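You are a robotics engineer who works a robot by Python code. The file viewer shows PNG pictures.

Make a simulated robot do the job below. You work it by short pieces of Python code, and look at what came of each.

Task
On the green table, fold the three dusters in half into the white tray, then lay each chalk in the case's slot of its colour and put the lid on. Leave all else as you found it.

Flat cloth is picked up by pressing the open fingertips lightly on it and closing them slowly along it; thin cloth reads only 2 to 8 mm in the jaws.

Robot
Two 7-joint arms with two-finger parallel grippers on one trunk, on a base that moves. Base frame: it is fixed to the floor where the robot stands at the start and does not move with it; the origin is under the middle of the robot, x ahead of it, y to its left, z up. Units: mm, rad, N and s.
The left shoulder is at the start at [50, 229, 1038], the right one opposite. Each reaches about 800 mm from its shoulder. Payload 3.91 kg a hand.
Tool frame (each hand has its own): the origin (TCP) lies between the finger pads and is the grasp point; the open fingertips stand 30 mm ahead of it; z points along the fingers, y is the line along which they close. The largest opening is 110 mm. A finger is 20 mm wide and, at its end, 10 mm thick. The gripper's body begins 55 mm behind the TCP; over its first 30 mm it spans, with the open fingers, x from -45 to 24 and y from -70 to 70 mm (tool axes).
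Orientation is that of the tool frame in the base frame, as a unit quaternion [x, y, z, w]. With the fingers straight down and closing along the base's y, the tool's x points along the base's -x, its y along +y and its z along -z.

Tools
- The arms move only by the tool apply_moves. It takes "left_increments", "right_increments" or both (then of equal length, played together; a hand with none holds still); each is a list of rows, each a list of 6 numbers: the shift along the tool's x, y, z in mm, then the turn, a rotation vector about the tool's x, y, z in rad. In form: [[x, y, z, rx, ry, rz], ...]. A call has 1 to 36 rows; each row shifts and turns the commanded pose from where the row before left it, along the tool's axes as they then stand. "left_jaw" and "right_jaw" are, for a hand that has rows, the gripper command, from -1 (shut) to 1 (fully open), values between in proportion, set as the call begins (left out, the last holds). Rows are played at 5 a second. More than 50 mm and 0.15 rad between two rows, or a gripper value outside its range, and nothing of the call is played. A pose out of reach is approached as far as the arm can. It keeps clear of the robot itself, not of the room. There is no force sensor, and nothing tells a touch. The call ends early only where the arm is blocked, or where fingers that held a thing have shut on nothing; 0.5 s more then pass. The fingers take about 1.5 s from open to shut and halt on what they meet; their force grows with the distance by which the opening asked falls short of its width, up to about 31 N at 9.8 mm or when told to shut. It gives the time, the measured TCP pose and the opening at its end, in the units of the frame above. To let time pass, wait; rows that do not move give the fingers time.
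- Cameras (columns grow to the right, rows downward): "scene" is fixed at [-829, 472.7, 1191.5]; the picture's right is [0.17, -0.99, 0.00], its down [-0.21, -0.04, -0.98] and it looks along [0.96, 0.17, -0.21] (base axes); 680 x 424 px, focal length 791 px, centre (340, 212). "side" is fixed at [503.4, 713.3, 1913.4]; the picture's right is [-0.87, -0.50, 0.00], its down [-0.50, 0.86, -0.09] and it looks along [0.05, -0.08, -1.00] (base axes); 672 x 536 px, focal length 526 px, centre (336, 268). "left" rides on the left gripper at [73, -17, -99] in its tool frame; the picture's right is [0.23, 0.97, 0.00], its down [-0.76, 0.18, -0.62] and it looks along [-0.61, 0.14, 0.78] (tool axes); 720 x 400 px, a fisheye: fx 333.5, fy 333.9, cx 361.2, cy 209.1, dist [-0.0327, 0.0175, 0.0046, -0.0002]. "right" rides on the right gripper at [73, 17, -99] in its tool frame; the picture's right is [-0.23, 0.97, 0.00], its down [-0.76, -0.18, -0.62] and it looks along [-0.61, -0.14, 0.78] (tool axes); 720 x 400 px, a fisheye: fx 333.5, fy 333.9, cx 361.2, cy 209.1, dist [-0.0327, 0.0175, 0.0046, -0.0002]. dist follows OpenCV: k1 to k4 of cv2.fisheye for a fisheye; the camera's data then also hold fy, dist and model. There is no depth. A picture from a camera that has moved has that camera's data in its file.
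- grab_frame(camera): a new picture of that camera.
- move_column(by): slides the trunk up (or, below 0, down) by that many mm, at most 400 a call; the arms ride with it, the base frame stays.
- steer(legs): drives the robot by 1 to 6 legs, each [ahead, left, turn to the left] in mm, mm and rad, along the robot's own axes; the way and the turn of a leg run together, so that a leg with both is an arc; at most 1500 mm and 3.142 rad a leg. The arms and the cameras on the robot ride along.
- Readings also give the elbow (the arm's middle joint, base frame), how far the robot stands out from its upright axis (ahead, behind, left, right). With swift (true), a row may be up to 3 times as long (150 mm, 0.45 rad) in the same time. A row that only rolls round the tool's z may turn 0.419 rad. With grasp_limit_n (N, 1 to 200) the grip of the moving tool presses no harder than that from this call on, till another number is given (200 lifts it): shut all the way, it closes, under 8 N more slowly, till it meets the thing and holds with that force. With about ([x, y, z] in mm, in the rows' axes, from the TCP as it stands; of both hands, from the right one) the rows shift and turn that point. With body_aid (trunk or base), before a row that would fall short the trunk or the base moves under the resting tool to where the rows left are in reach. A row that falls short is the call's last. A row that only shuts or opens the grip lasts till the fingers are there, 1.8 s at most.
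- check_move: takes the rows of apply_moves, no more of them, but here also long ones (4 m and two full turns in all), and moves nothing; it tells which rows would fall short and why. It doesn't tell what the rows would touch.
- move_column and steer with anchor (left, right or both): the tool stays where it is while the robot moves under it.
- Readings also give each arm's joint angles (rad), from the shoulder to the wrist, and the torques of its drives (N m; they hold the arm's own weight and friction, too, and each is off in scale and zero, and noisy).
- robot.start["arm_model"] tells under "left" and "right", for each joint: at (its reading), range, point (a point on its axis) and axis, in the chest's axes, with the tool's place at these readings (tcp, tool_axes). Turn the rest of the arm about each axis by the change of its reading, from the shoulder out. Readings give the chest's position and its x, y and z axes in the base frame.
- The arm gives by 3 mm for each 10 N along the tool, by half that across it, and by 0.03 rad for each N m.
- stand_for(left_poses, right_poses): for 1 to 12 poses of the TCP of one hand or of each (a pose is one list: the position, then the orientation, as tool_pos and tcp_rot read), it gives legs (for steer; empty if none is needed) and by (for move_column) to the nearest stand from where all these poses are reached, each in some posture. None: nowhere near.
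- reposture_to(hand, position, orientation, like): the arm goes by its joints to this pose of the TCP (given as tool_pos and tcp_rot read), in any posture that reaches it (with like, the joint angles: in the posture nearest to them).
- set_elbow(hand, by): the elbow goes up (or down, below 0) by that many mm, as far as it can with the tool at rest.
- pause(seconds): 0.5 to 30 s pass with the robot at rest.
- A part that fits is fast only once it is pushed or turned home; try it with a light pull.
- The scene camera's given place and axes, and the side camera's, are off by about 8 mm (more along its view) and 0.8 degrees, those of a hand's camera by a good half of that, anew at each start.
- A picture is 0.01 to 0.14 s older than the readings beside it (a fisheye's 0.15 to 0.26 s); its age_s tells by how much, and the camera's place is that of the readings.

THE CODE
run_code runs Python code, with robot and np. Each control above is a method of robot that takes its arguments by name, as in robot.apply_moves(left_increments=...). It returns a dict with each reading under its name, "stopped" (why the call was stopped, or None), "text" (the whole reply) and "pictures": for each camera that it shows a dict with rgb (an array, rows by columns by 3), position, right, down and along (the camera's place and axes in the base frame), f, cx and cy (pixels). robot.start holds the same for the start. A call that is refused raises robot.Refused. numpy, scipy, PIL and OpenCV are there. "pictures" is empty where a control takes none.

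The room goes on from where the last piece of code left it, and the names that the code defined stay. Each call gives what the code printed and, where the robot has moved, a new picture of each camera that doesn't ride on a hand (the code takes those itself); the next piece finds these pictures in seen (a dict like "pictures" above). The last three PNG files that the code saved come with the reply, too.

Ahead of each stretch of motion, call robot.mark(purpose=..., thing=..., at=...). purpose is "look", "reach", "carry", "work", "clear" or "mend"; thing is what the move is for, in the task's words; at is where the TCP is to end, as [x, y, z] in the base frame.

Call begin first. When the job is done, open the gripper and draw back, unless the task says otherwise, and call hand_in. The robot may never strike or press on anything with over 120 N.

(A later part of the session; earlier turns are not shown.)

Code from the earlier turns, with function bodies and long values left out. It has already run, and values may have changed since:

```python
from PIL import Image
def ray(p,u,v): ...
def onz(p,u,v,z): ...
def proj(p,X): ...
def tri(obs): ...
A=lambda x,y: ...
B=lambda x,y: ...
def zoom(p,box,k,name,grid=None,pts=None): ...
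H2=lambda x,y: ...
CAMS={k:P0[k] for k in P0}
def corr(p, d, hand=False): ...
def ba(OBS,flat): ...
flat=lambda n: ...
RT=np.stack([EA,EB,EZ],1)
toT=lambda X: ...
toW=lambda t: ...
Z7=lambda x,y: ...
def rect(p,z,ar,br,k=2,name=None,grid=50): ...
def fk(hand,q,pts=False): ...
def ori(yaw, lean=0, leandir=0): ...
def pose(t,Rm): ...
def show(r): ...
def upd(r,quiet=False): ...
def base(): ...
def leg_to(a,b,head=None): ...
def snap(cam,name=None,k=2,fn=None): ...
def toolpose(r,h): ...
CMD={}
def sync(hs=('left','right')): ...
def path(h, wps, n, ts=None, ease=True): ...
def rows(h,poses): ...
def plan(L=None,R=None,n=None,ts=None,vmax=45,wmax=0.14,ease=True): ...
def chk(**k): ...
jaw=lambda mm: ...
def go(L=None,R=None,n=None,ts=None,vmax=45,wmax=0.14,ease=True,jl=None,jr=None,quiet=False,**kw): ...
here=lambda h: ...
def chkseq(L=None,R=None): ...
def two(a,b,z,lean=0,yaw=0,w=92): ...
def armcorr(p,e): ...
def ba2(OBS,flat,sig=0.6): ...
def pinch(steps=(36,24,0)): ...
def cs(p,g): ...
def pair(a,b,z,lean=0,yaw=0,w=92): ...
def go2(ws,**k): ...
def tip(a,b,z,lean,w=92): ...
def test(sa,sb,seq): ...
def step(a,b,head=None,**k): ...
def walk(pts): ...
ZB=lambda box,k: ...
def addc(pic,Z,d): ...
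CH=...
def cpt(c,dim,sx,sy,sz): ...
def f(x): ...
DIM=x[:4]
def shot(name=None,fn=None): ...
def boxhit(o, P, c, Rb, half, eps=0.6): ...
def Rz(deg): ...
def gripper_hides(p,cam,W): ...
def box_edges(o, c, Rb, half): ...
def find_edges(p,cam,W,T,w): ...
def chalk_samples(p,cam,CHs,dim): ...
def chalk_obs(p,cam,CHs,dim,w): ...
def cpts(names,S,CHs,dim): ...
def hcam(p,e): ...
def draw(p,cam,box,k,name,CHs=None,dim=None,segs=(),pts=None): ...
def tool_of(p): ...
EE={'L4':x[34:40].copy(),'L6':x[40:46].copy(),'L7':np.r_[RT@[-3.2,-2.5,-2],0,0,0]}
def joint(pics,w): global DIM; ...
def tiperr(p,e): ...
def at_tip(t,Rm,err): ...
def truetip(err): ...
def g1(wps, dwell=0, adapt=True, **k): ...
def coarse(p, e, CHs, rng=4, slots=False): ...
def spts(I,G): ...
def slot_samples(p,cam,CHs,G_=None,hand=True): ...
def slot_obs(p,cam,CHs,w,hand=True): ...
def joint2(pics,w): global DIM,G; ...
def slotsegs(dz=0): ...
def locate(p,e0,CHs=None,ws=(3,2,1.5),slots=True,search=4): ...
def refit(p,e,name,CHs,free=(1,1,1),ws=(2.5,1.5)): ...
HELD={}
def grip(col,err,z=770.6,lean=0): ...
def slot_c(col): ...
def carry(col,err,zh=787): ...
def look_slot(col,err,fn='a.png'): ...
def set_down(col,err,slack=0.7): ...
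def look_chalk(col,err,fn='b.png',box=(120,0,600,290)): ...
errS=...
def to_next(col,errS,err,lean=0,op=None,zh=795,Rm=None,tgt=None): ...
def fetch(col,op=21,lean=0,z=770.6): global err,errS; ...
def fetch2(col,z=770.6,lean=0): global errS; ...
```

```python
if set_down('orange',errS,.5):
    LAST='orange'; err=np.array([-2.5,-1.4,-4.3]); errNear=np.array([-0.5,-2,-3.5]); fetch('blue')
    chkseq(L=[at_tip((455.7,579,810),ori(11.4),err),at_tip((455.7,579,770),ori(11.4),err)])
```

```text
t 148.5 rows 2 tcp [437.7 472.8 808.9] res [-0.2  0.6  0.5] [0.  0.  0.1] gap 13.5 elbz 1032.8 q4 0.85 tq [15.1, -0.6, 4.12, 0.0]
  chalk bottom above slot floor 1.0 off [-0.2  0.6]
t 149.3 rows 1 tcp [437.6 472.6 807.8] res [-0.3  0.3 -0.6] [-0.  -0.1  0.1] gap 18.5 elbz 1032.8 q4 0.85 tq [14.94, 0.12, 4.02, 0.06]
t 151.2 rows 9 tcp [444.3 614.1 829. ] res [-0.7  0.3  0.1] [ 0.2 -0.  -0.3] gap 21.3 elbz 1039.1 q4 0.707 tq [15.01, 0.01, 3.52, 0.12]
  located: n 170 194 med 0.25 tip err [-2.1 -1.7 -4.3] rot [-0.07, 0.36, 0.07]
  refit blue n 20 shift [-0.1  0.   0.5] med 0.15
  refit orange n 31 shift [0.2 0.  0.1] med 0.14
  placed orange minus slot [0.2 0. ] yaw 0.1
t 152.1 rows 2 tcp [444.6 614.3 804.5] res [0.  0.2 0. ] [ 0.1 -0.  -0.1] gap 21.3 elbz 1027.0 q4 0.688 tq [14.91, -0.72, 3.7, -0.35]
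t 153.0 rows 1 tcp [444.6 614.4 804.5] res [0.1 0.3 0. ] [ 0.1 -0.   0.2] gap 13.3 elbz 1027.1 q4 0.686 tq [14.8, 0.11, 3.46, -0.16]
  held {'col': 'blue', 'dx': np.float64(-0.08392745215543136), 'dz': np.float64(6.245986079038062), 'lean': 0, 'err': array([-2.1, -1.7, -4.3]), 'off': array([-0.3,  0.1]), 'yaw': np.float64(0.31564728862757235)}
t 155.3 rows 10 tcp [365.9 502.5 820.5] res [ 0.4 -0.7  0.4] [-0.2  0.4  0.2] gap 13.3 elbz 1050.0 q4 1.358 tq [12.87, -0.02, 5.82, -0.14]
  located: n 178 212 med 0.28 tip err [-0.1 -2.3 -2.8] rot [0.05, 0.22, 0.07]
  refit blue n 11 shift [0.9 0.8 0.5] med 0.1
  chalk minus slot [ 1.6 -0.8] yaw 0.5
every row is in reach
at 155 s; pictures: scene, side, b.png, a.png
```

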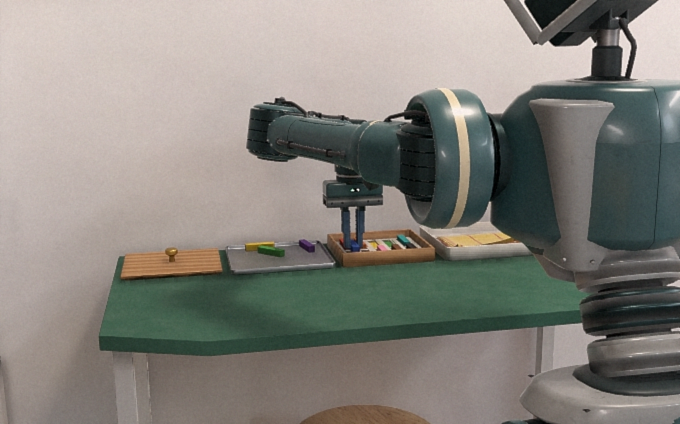

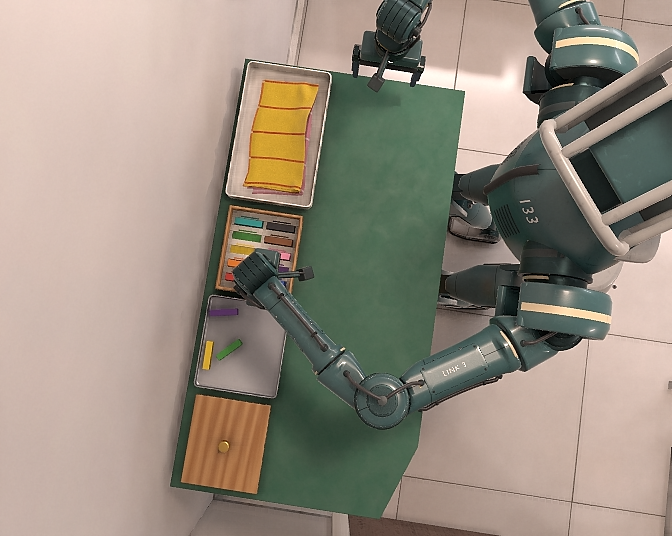

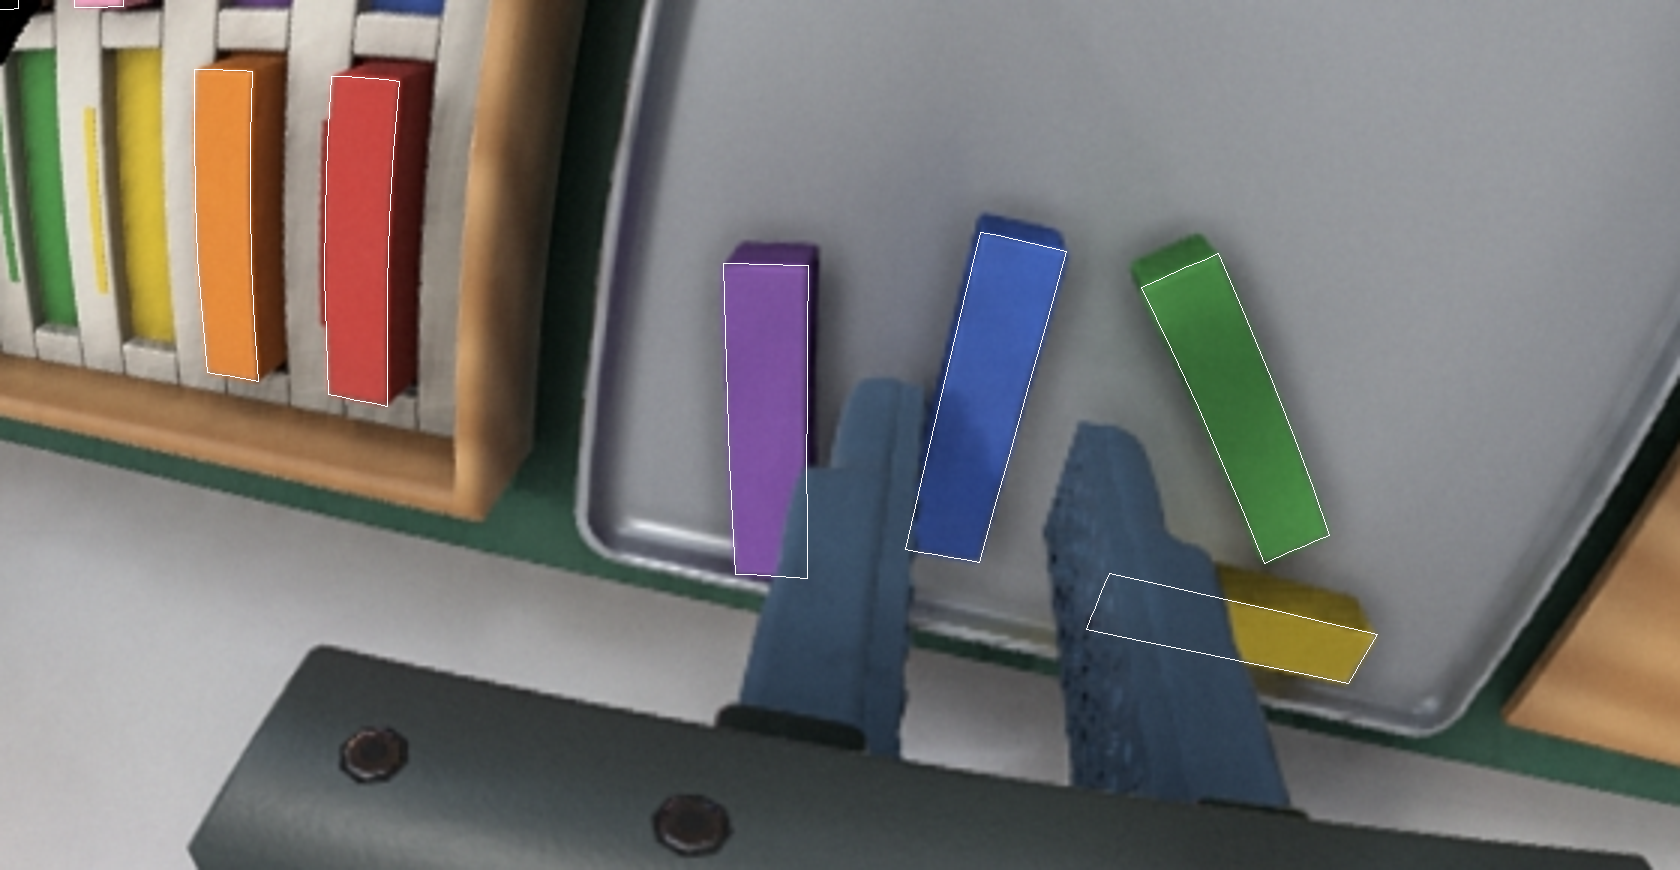

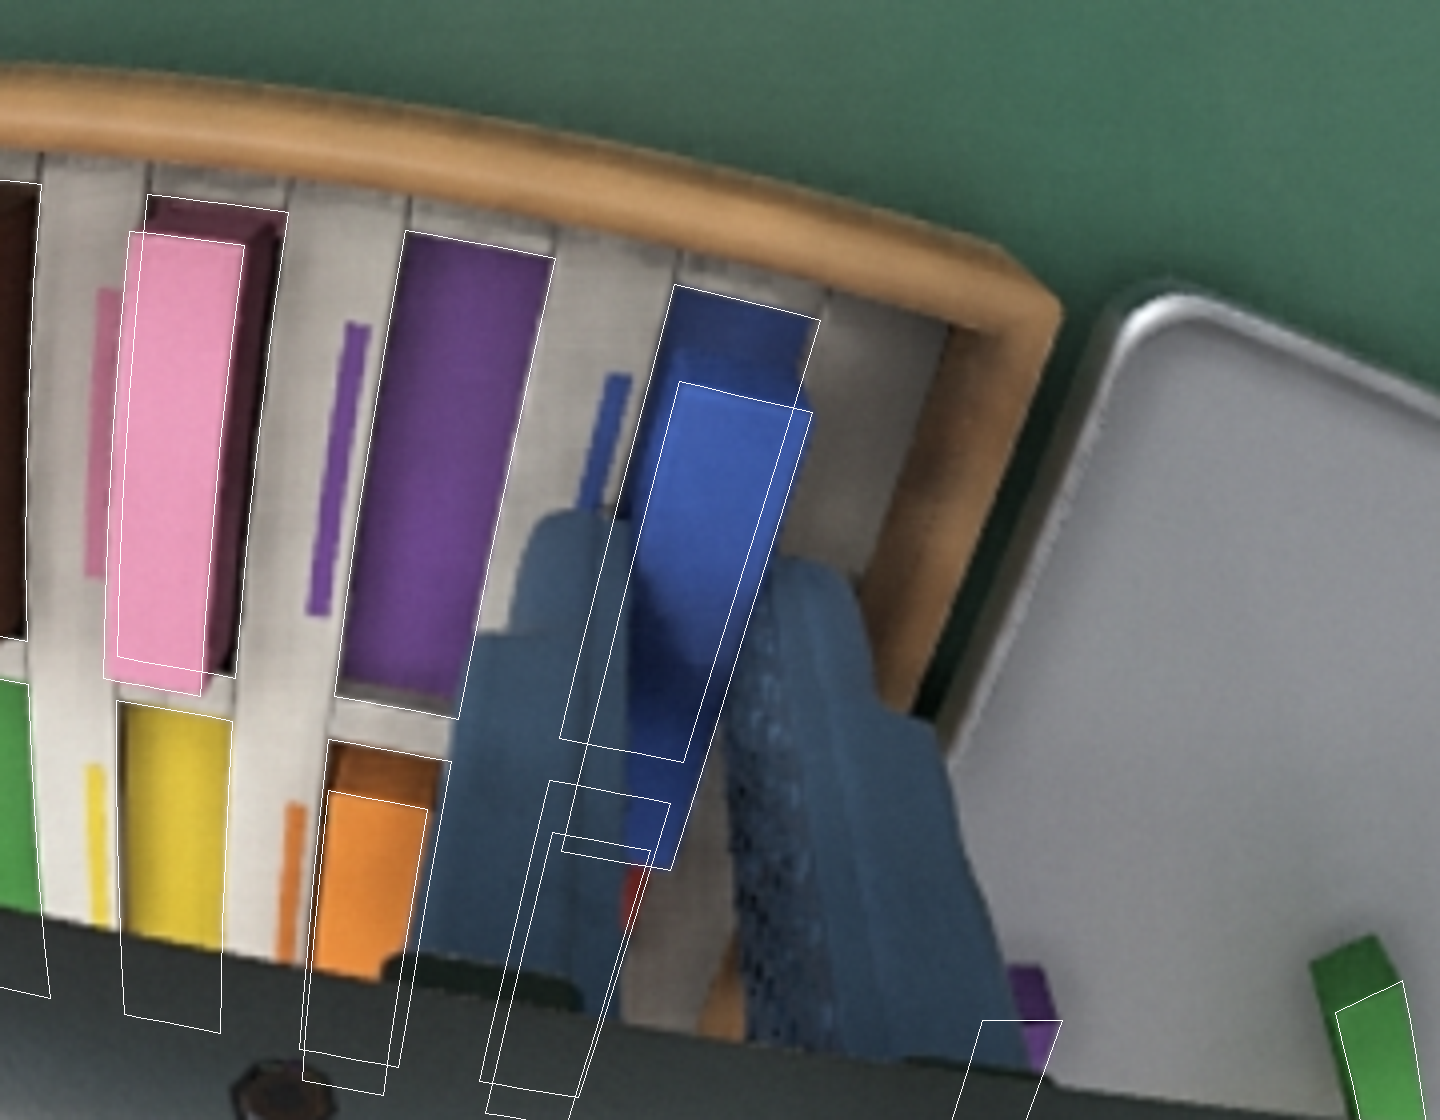

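```python
if set_down('blue',errS,.4):
    LAST='blue'; err=np.array([-2.3,-1.5,-4.5]); errNear=np.array([-0.3,-2,-3.3]); fetch('purple',op=None)
```

```text
t 156.3 rows 3 tcp [364.9 504.3 805.6] res [0.7 0.6 0.9] [-0.1 -0.1  0.1] gap 13.3 elbz 1043.0 q4 1.365 tq [12.34, -0.75, 5.33, -0.25]
  chalk bottom above slot floor 1.3 off [0.7 0.5]
t 156.9 rows 1 tcp [364.9 504.2 804.4] res [ 0.7  0.5 -0.3] [-0.1  0.   0.1] gap 18.2 elbz 1042.0 q4 1.361 tq [13.09, -0.26, 5.67, 0.32]
t 159.3 rows 11 tcp [458.3 581.4 829.2] res [0.3 0.7 0.1] [-0.1  0.1  0.2] gap 18.2 elbz 1038.3 q4 0.586 tq [15.41, 0.13, 2.84, -0.09]
  located: n 158 165 med 0.2 tip err [-2.8 -2.  -3.8] rot [0.13, 0.55, 0.17]
  refit purple n 18 shift [ 0.2 -0.7 -0.3] med 0.21
  too few edges of blue
  placed blue minus slot [0. 0.] yaw 0.0
t 160.0 rows 2 tcp [458.4 580.3 804. ] res [-0.2 -0.1 -0. ] [-0.1  0.  -0. ] gap 18.2 elbz 1024.0 q4 0.571 tq [15.45, 0.26, 2.82, 0.11]
t 160.8 rows 1 tcp [458.4 580.3 804.2] res [-0.2 -0.1  0.2] [-0.1  0.  -0. ] gap 13.5 elbz 1024.9 q4 0.572 tq [15.32, 0.04, 2.78, -0.49]
  held {'col': 'purple', 'dx': np.float64(0.28186499756089767), 'dz': np.float64(6.382558899921264), 'lean': 0, 'err': array([-2.8, -2. , -3.8]), 'off': array([0.9, 0.3]), 'yaw': np.float64(0.6260168279289015)}
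t 163.1 rows 11 tcp [365.5 472.7 819.7] res [ 0.5  0.1 -0.2] [0.  0.2 0.1] gap 13.3 elbz 1046.0 q4 1.354 tq [13.08, 0.1, 5.91, -0.13]
  located: n 184 183 med 0.22 tip err [-0.5 -1.9 -2. ] rot [-0.13, 0.93, 0.08]
  refit purple n 11 shift [-0.   0.3  0.2] med 0.08
  chalk minus slot [0.1 0.4] yaw 0.2
at 163 s; pictures: scene, side, b.png, a.png
```

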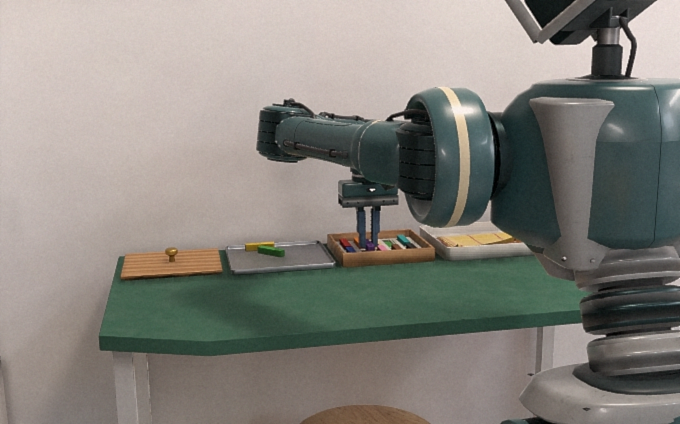

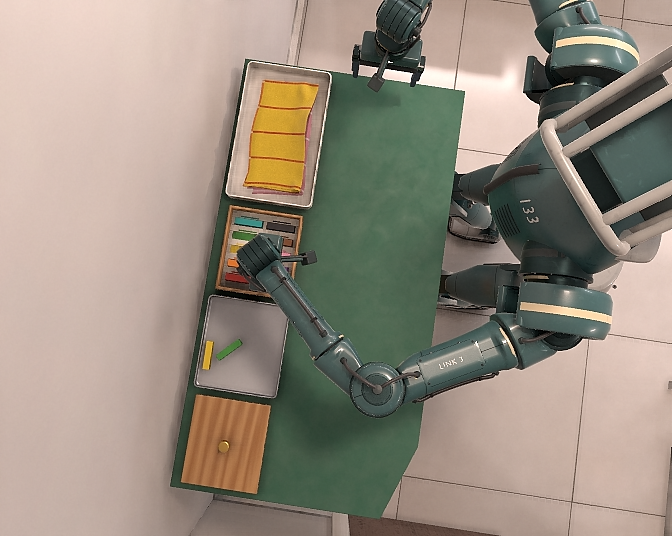

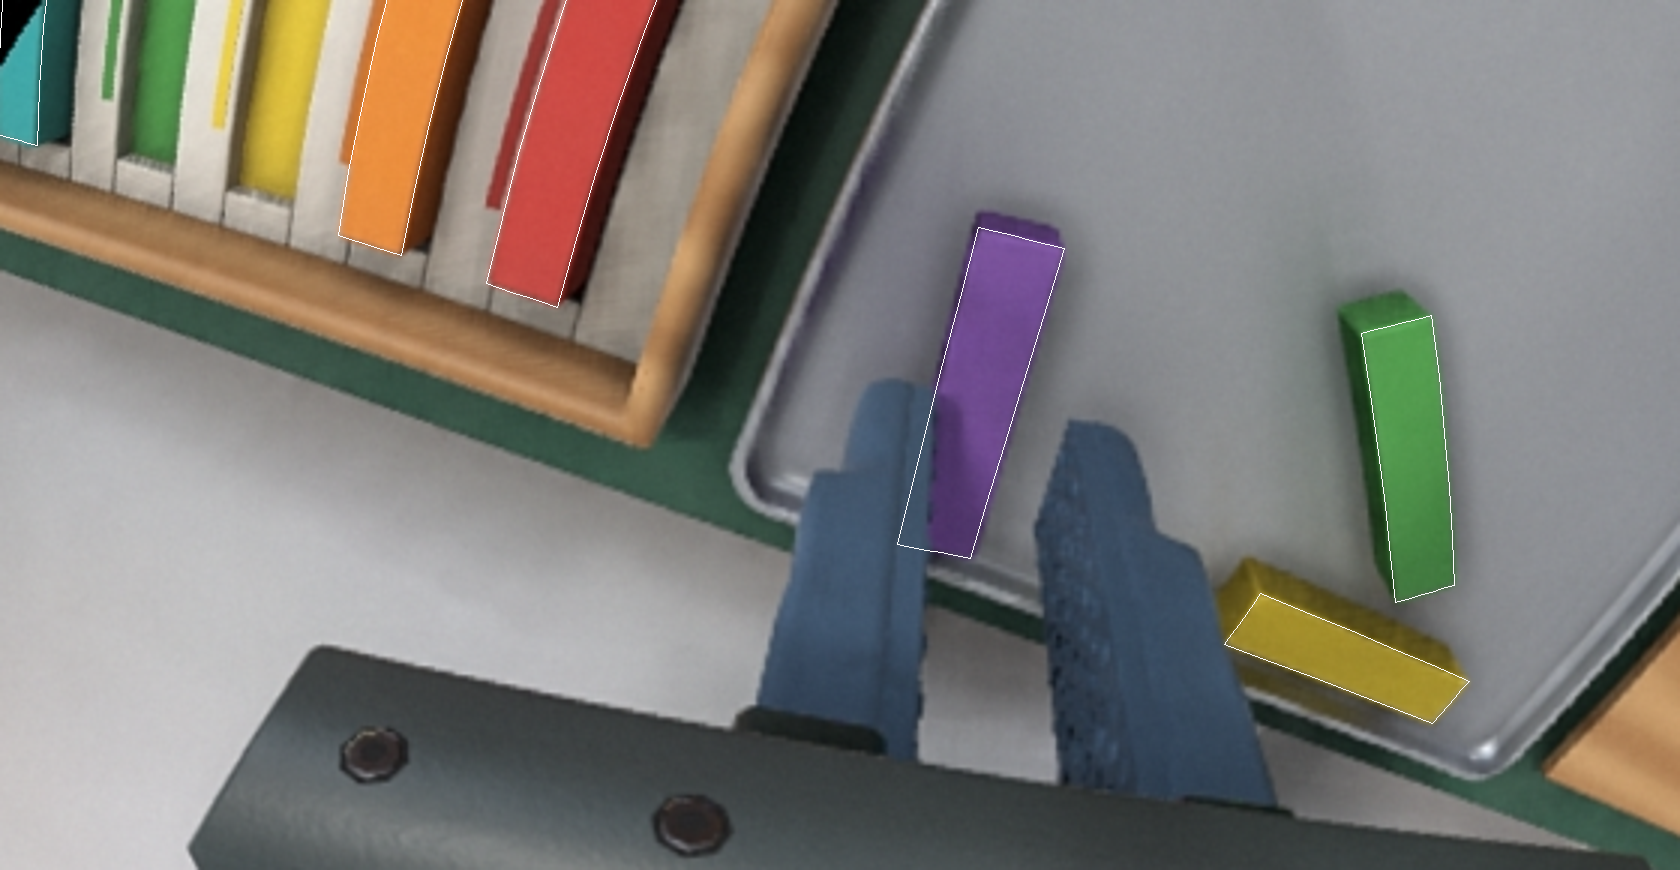

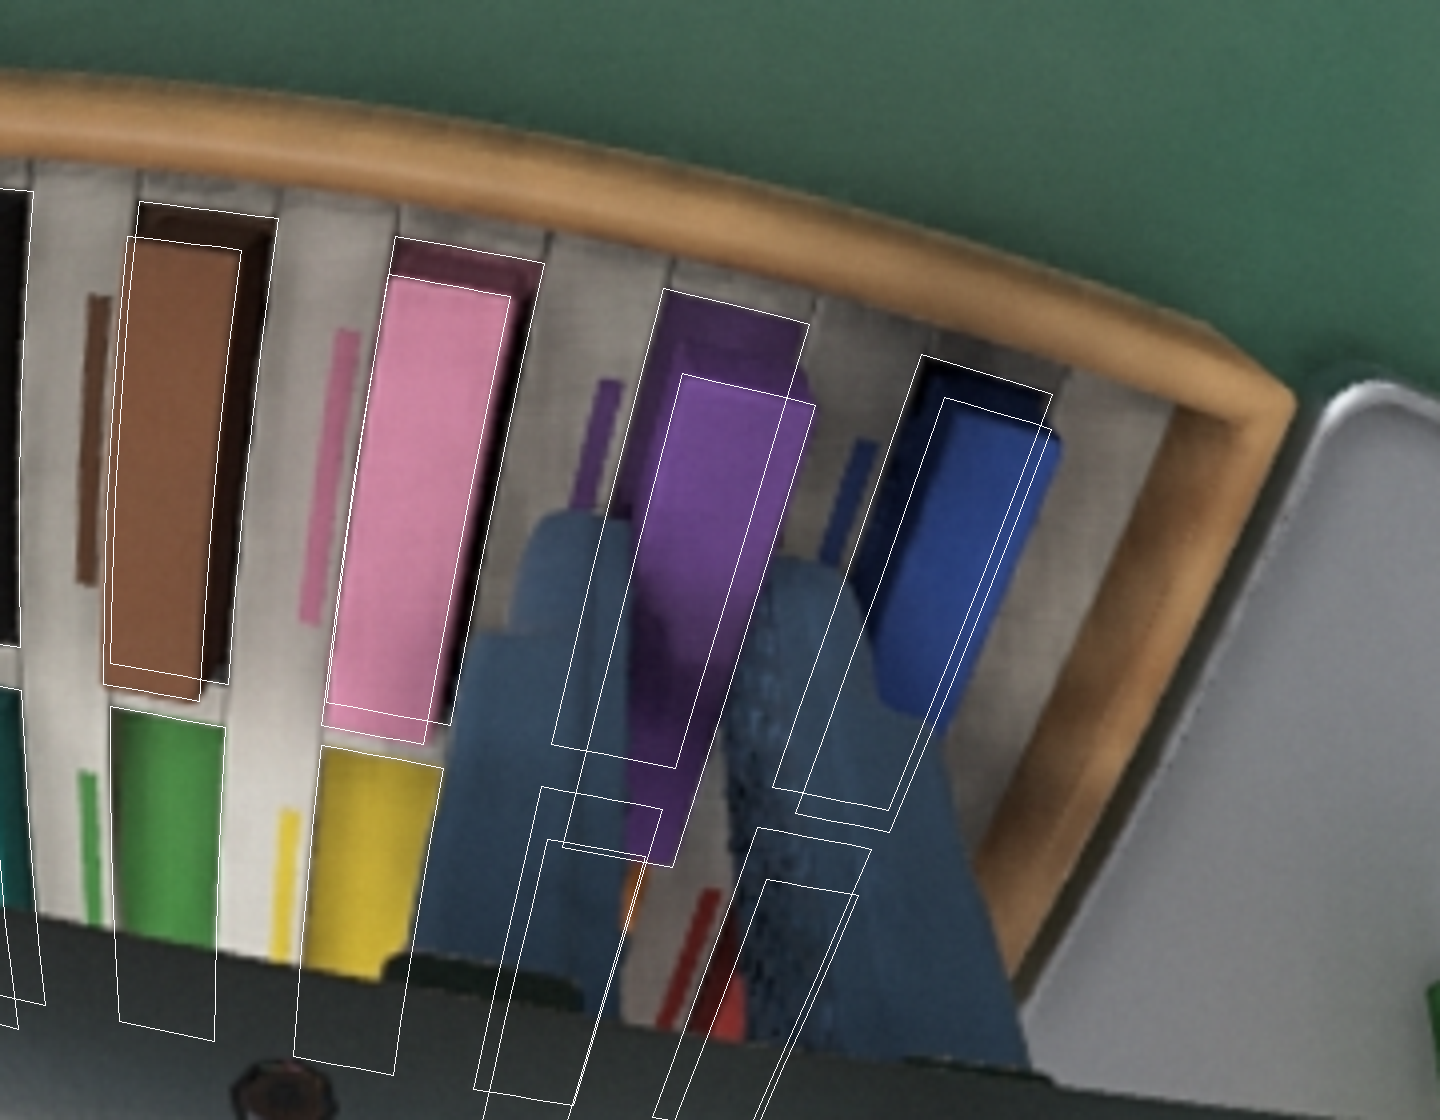

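```python
errS[2]=-2.8; CH['blue']=CH['blue']+[.8,.7,0,0]
if set_down('purple',errS,.4):
    LAST='purple'; err=np.array([-2.5,-1.6,-4.2]); errFar=np.array([-1.7,-1.2,-4.2])
    chkseq(L=[at_tip((400,550,810),ori(20),err),at_tip((431,656,795),ori(44.6),err),at_tip((431,656,770),ori(44.6),err)])
    fetch('green',op=21)
```

```text
t 164.1 rows 3 tcp [365.7 473.  804.8] res [ 0.5  0.5 -0.1] [0.  0.2 0.2] gap 13.3 elbz 1044.0 q4 1.347 tq [12.66, -0.69, 5.57, -0.36]
  chalk bottom above slot floor 0.3 off [0.4 0.5]
t 164.7 rows 1 tcp [365.4 472.7 804.5] res [ 0.1  0.2 -0.4] [-0.1 -0.1  0.2] gap 18.2 elbz 1044.1 q4 1.354 tq [13.16, -0.73, 5.84, -0.01]
every row is in reach
t 167.2 rows 11 tcp [432.8 657.2 828.9] res [-0.6 -0.3  0.1] [0. 0. 0.] gap 21.3 elbz 1040.8 q4 0.728 tq [14.04, -0.52, 3.44, -0.37]
  located: n 32 32 med 0.24 tip err [-2.8 -1.  -3.7] rot [-0.02, 0.03, 0.42]
  refit green n 20 shift [-0.   0.   0.5] med 0.09
  too few edges of purple
  placed purple minus slot [0. 0.] yaw 0.0
t 168.1 rows 2 tcp [433.9 656.9 804.2] res [0.2 0.  0.3] [-0. -0. -0.] gap 21.3 elbz 1028.0 q4 0.698 tq [14.26, 0.53, 3.61, 0.01]
t 169.0 rows 1 tcp [433.8 657.  804.1] res [0.1 0.1 0.2] [-0. -0. -0.] gap 13.3 elbz 1028.0 q4 0.7 tq [14.46, 0.07, 3.64, -0.07]
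  held {'col': 'green', 'dx': np.float64(-0.19704409319027386), 'dz': np.float64(6.476640322394815), 'lean': 0, 'err': array([-2.8, -1. , -3.7]), 'off': array([0.2, 0.1]), 'yaw': np.float64(0.31485630763088046)}
t 172.5 rows 17 tcp [437.7 412.3 820.2] res [ 0.1  0.6 -0.6] [-0.  -0.2  0.1] gap 13.3 elbz 1038.1 q4 0.794 tq [15.01, -0.86, 3.93, -0.41]
  located: n 248 254 med 0.3 tip err [-1.5 -1.9 -5.6] rot [0.0, 0.13, 0.1]
  refit green n 14 shift [0.2 0.6 0.4] med 0.12
  chalk minus slot [0.6 1.7] yaw 0.4
at 173 s; pictures: scene, side, b.png, a.png
```

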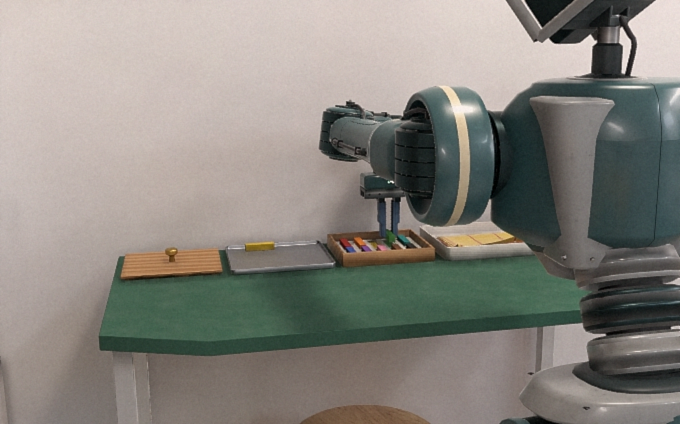

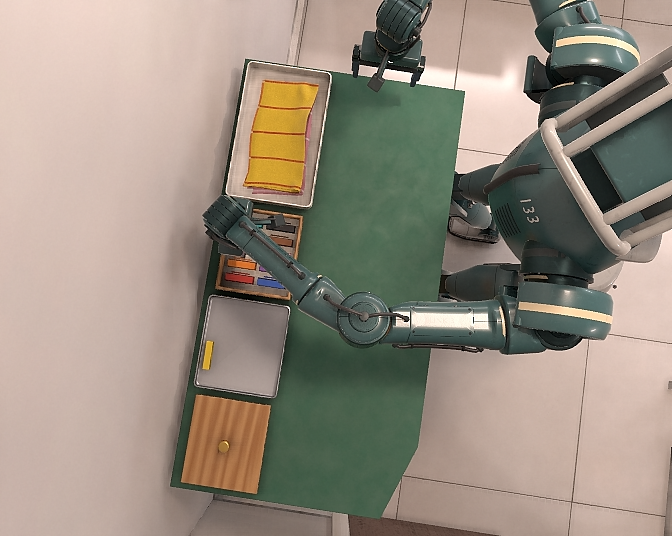

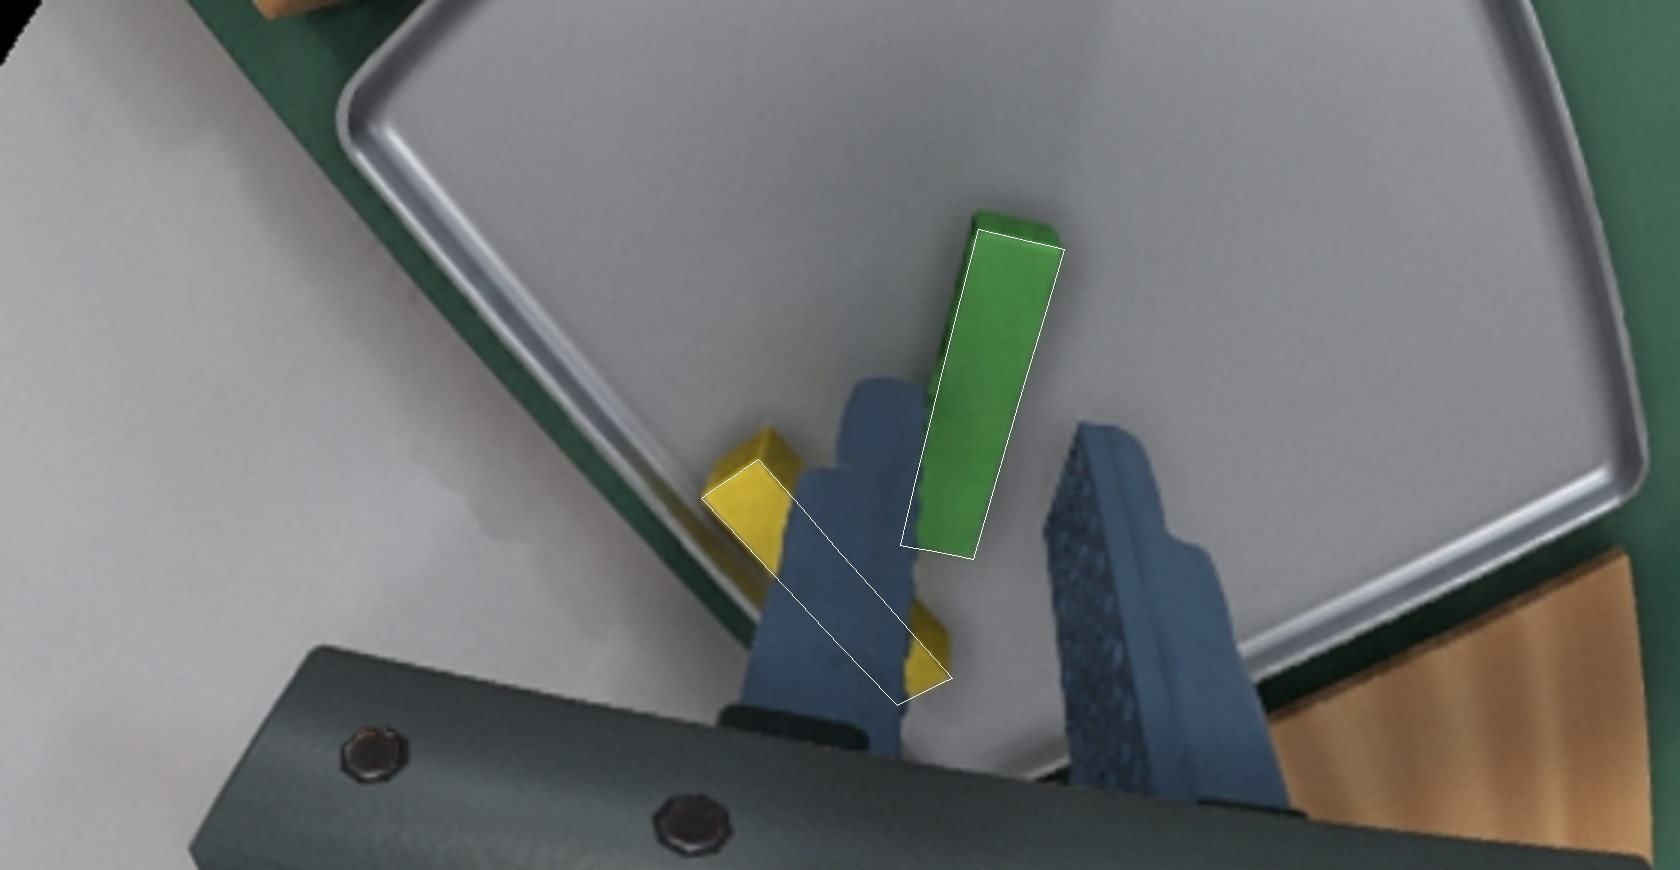

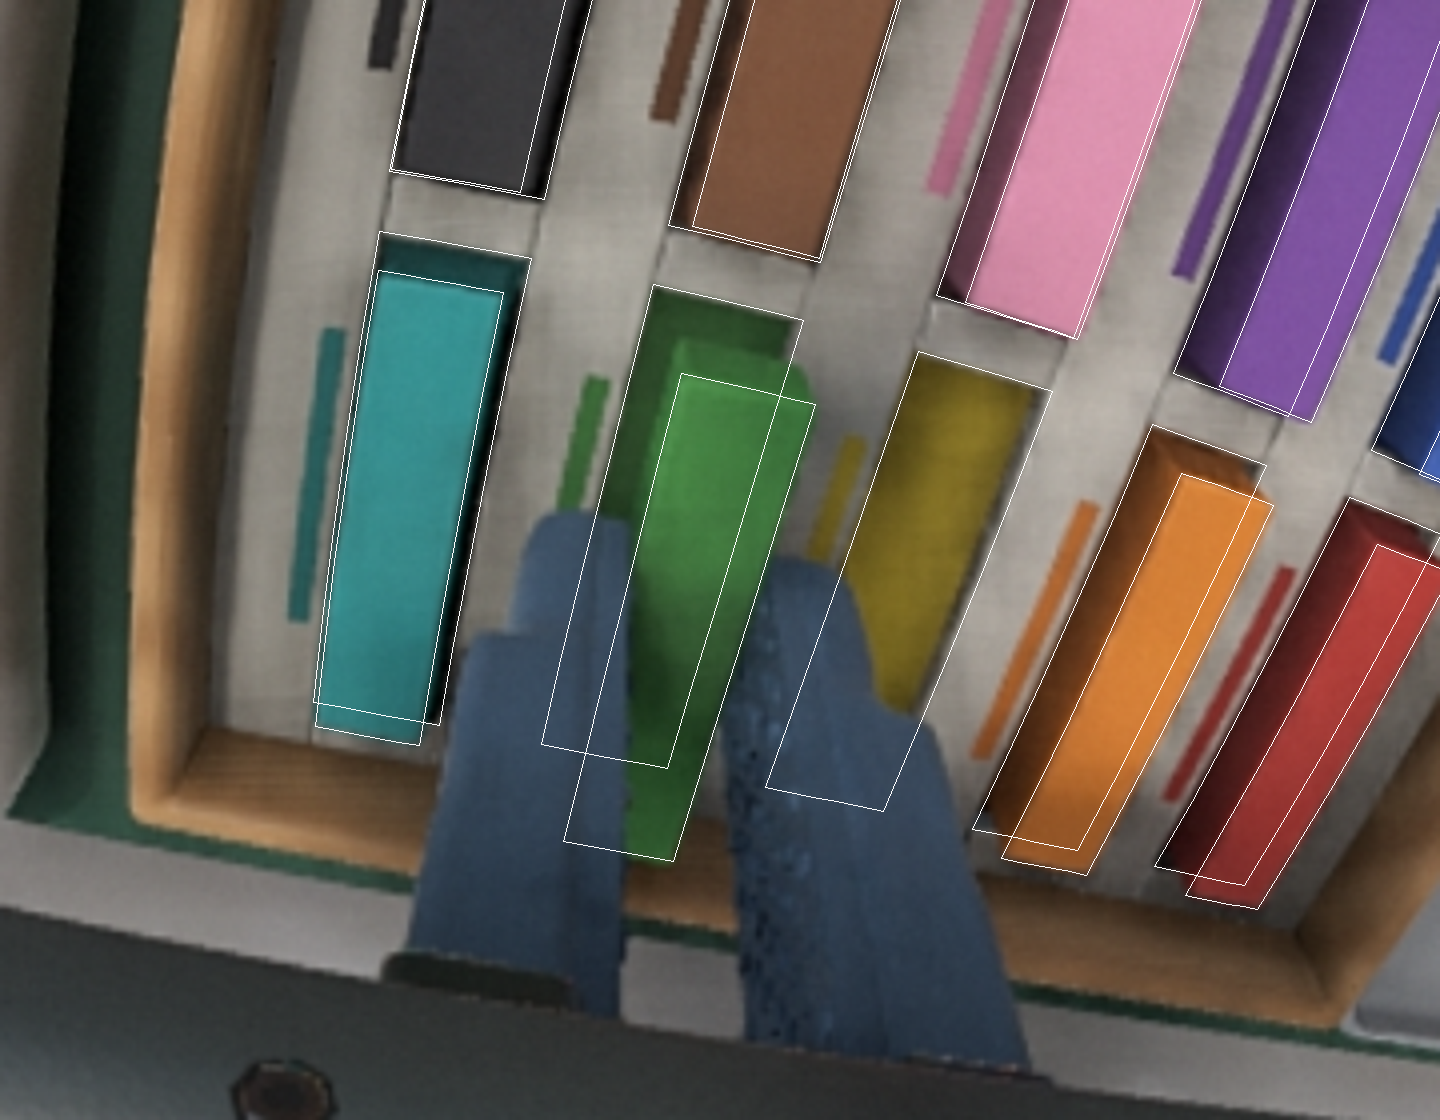

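```python
errS[2]=-4.7
if set_down('green',errS,.5):
    LAST='green'; err=np.array([-3,-1,-4.]); t=truetip(errS); Ry=ori(-88.2)
    chkseq(L=[at_tip((415,540,812),ori(-45),err),at_tip((430.7,672.9,795),Ry,err),at_tip((430.7,672.9,772),Ry,err)])
    g1([at_tip(t+[-2,0,24],CMD['left'][1],errS)],n=2)
    robot.mark(purpose='reach',thing='yellow chalk',at=list(toW((434,674,806))))
    g1([at_tip((420,540,815),ori(-44),err),at_tip((430.7,672.9,795),Ry,err)],jl=104,dwell=2)
    err=look_chalk('yellow',err,box=(160,0,620,290))
```

```text
t 173.3 rows 2 tcp [437.4 410.3 807.7] res [ 0.3 -0.6  0.7] [-0.  -0.2  0.3] gap 13.3 elbz 1031.0 q4 0.785 tq [14.98, -0.54, 4.03, 0.18]
  chalk bottom above slot floor 1.2 off [ 0.4 -0.6]
t 173.9 rows 1 tcp [437.4 410.2 807.6] res [ 0.3 -0.7  0.6] [-0.  -0.2 -0.2] gap 18.2 elbz 1031.0 q4 0.785 tq [15.13, -0.6, 3.8, -0.07]
every row is in reach
t 174.7 rows 2 tcp [436.  409.9 831.8] res [ 0.5 -0.3  0.2] [-0.  -0.2 -0.2] gap 18.2 elbz 1043.0 q4 0.812 tq [15.24, -0.77, 4.2, -0.56]
t 177.8 rows 15 tcp [433.4 673.7 828.6] res [-0.3 -0.2  0. ] [ 0.3  0.1 -0. ] gap 103.5 elbz 1036.3 q4 0.661 tq [14.75, 0.27, 3.32, 0.28]
  located: n 45 40 med 0.16 tip err [-3.5 -0.6 -4.2] rot [-0.02, 0.05, 0.12]
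  refit yellow n 39 shift [-0.   0.  -0.2] med 0.14
  too few edges of green
  placed green minus slot [0. 0.] yaw 0.0
at 178 s; pictures: scene, side, b.png
```

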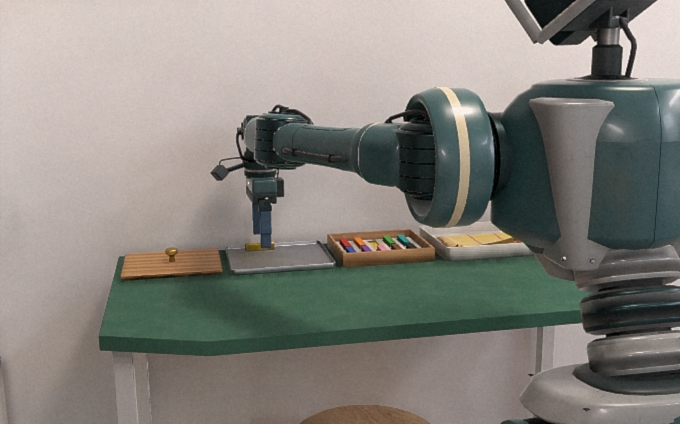

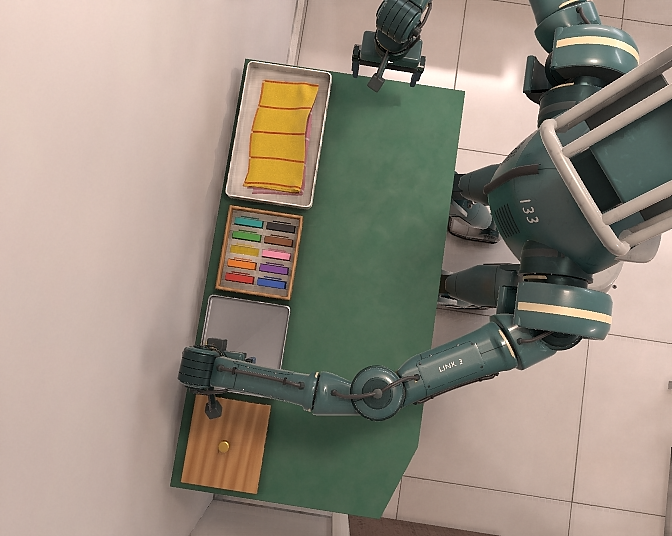

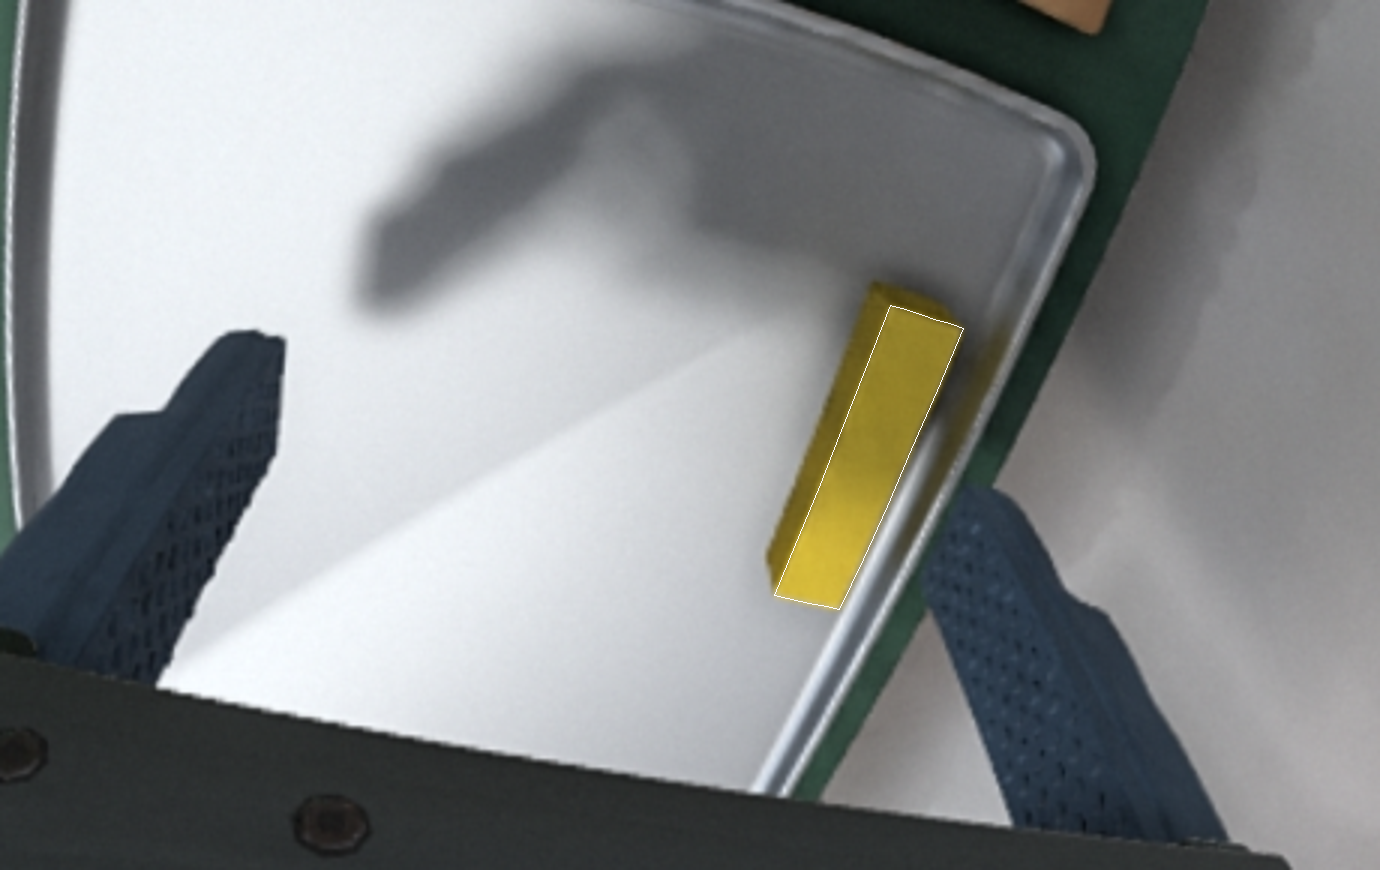

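```python
r=g1([at_tip((430.8,672.9,772.6),Ry,err)],vmax=14,adapt=False)
if not r['stopped'] and toT(r['left_tool_pos'])[2]-toT(CMD['left'][0])[2]<1.2:
    r=g1([here('left')],n=1,jl=0,grasp_limit_n=12,adapt=False)
    t=truetip(err); print(t)
    p=shot('Y2'); C={'yellow':np.array([t[0],t[1],91.8])}; e=np.r_[RT@err,0,0,0]
    C['yellow']=refit(p,e,'yellow',C,ws=(5,2.5,1.5)); draw(p,hcam(p,e),(200,0,560,280),4,'a.png',C,DIM)
```

```text
t 178.7 rows 2 tcp [435.2 673.4 807.2] res [ 0.9 -0.1  0.8] [0.3 0.1 0.1] gap 103.5 elbz 1025.1 q4 0.635 tq [14.35, 0.38, 3.35, 0.25]
t 183.6 rows 1 tcp [435.2 673.2 807.3] res [ 0.9 -0.3  0.9] [0.3 0.  0.1] gap 13.3 elbz 1025.1 q4 0.639 tq [14.45, 0.0, 3.37, 0.15]
[431.7 672.7 773.5]
  refit yellow n 14 shift [-0.   0.2  0.4] med 0.15
at 184 s; pictures: scene, side, a.png
```

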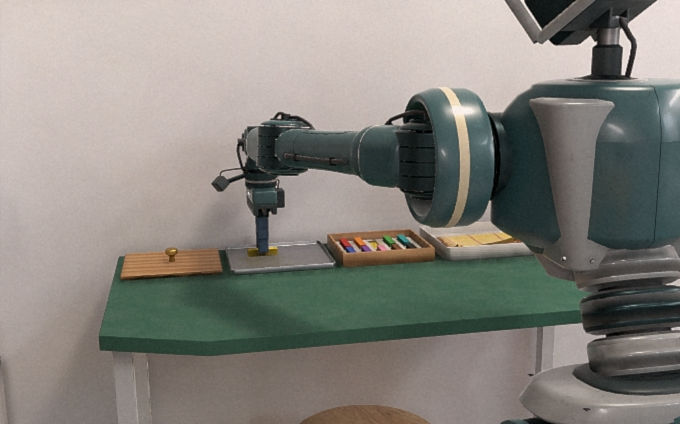

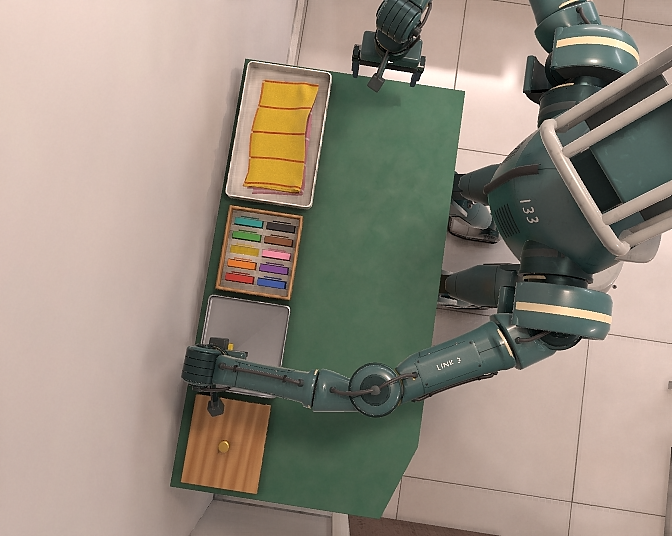

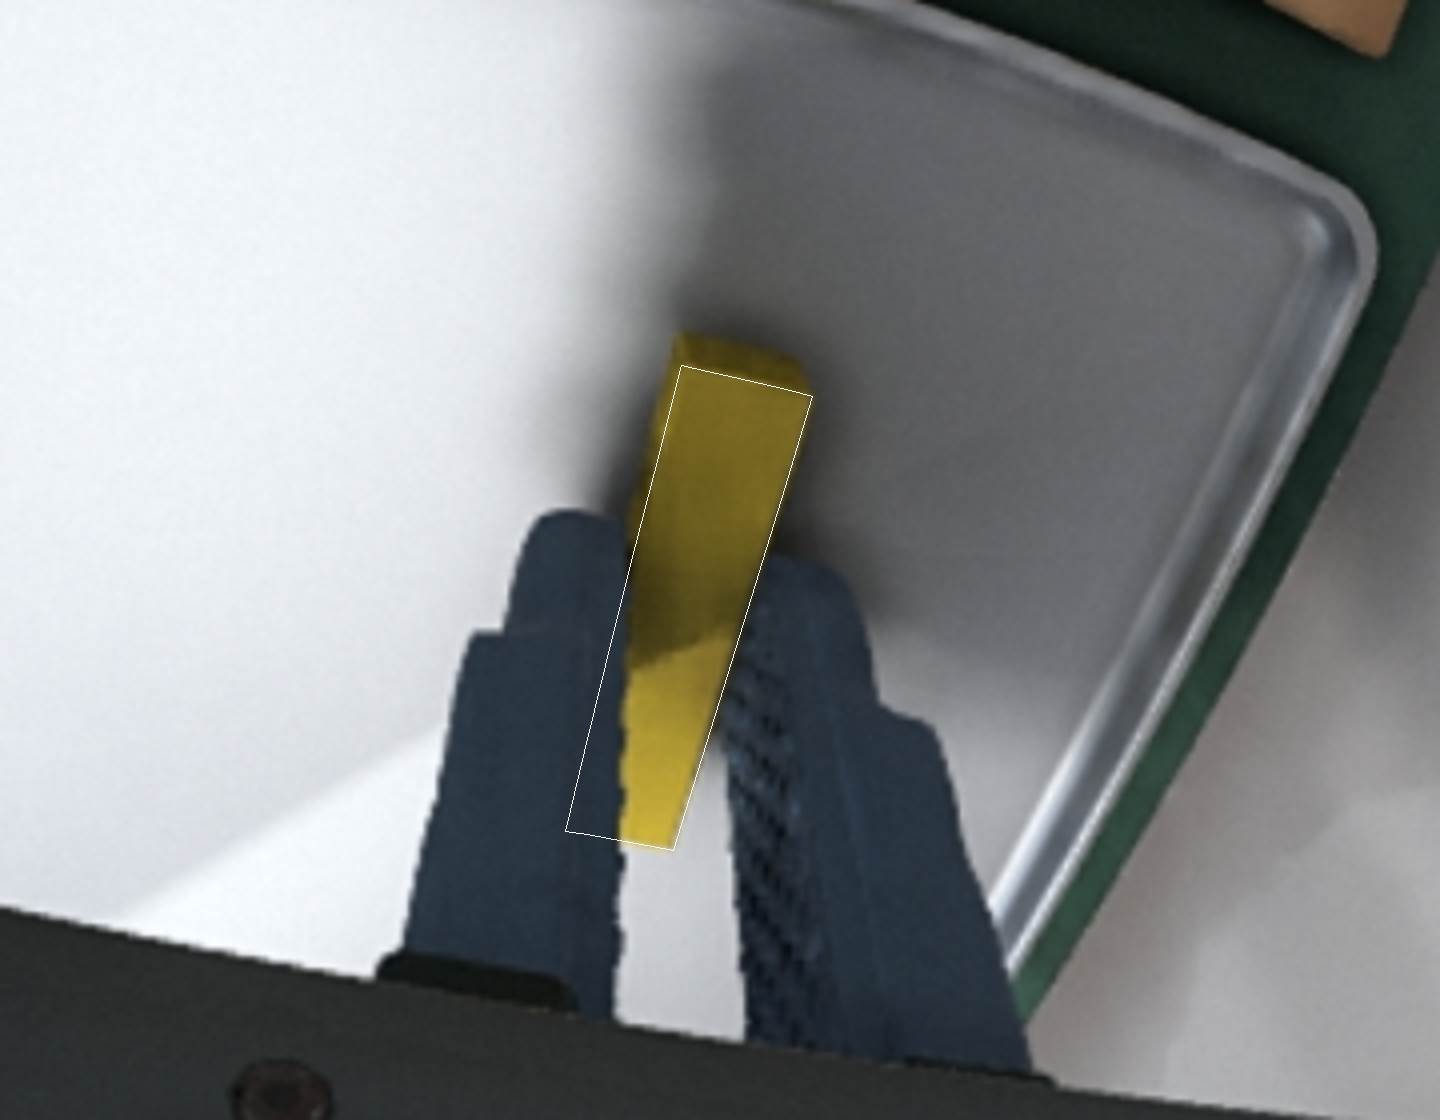

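```python
HELD.update(col='yellow',dx=-0.2,dz=t[2]-DIM[3],lean=0,err=err); CH['yellow']=np.array([t[0],t[1],-88.2])
eg=np.array([-1.8,-1.5,-4.3])
r=carry('yellow',eg,zh=789)
if not r['stopped']: errS=look_slot('yellow',eg); HELD['off'][1]*=.4
```

```text
t 187.8 rows 20 tcp [437.8 442.3 823. ] res [0.2 0.7 0.1] [-0.1  0.1 -0.2] gap 13.3 elbz 1041.0 q4 0.829 tq [15.21, -0.9, 4.33, -0.51]
  located: n 203 180 med 0.31 tip err [-1.5 -2.  -5.1] rot [0.01, -0.01, 0.03]
  refit yellow n 14 shift [-0.   0.4  0.2] med 0.17
  chalk minus slot [0.4 0.5] yaw 0.2
at 188 s; pictures: scene, side, a.png
```

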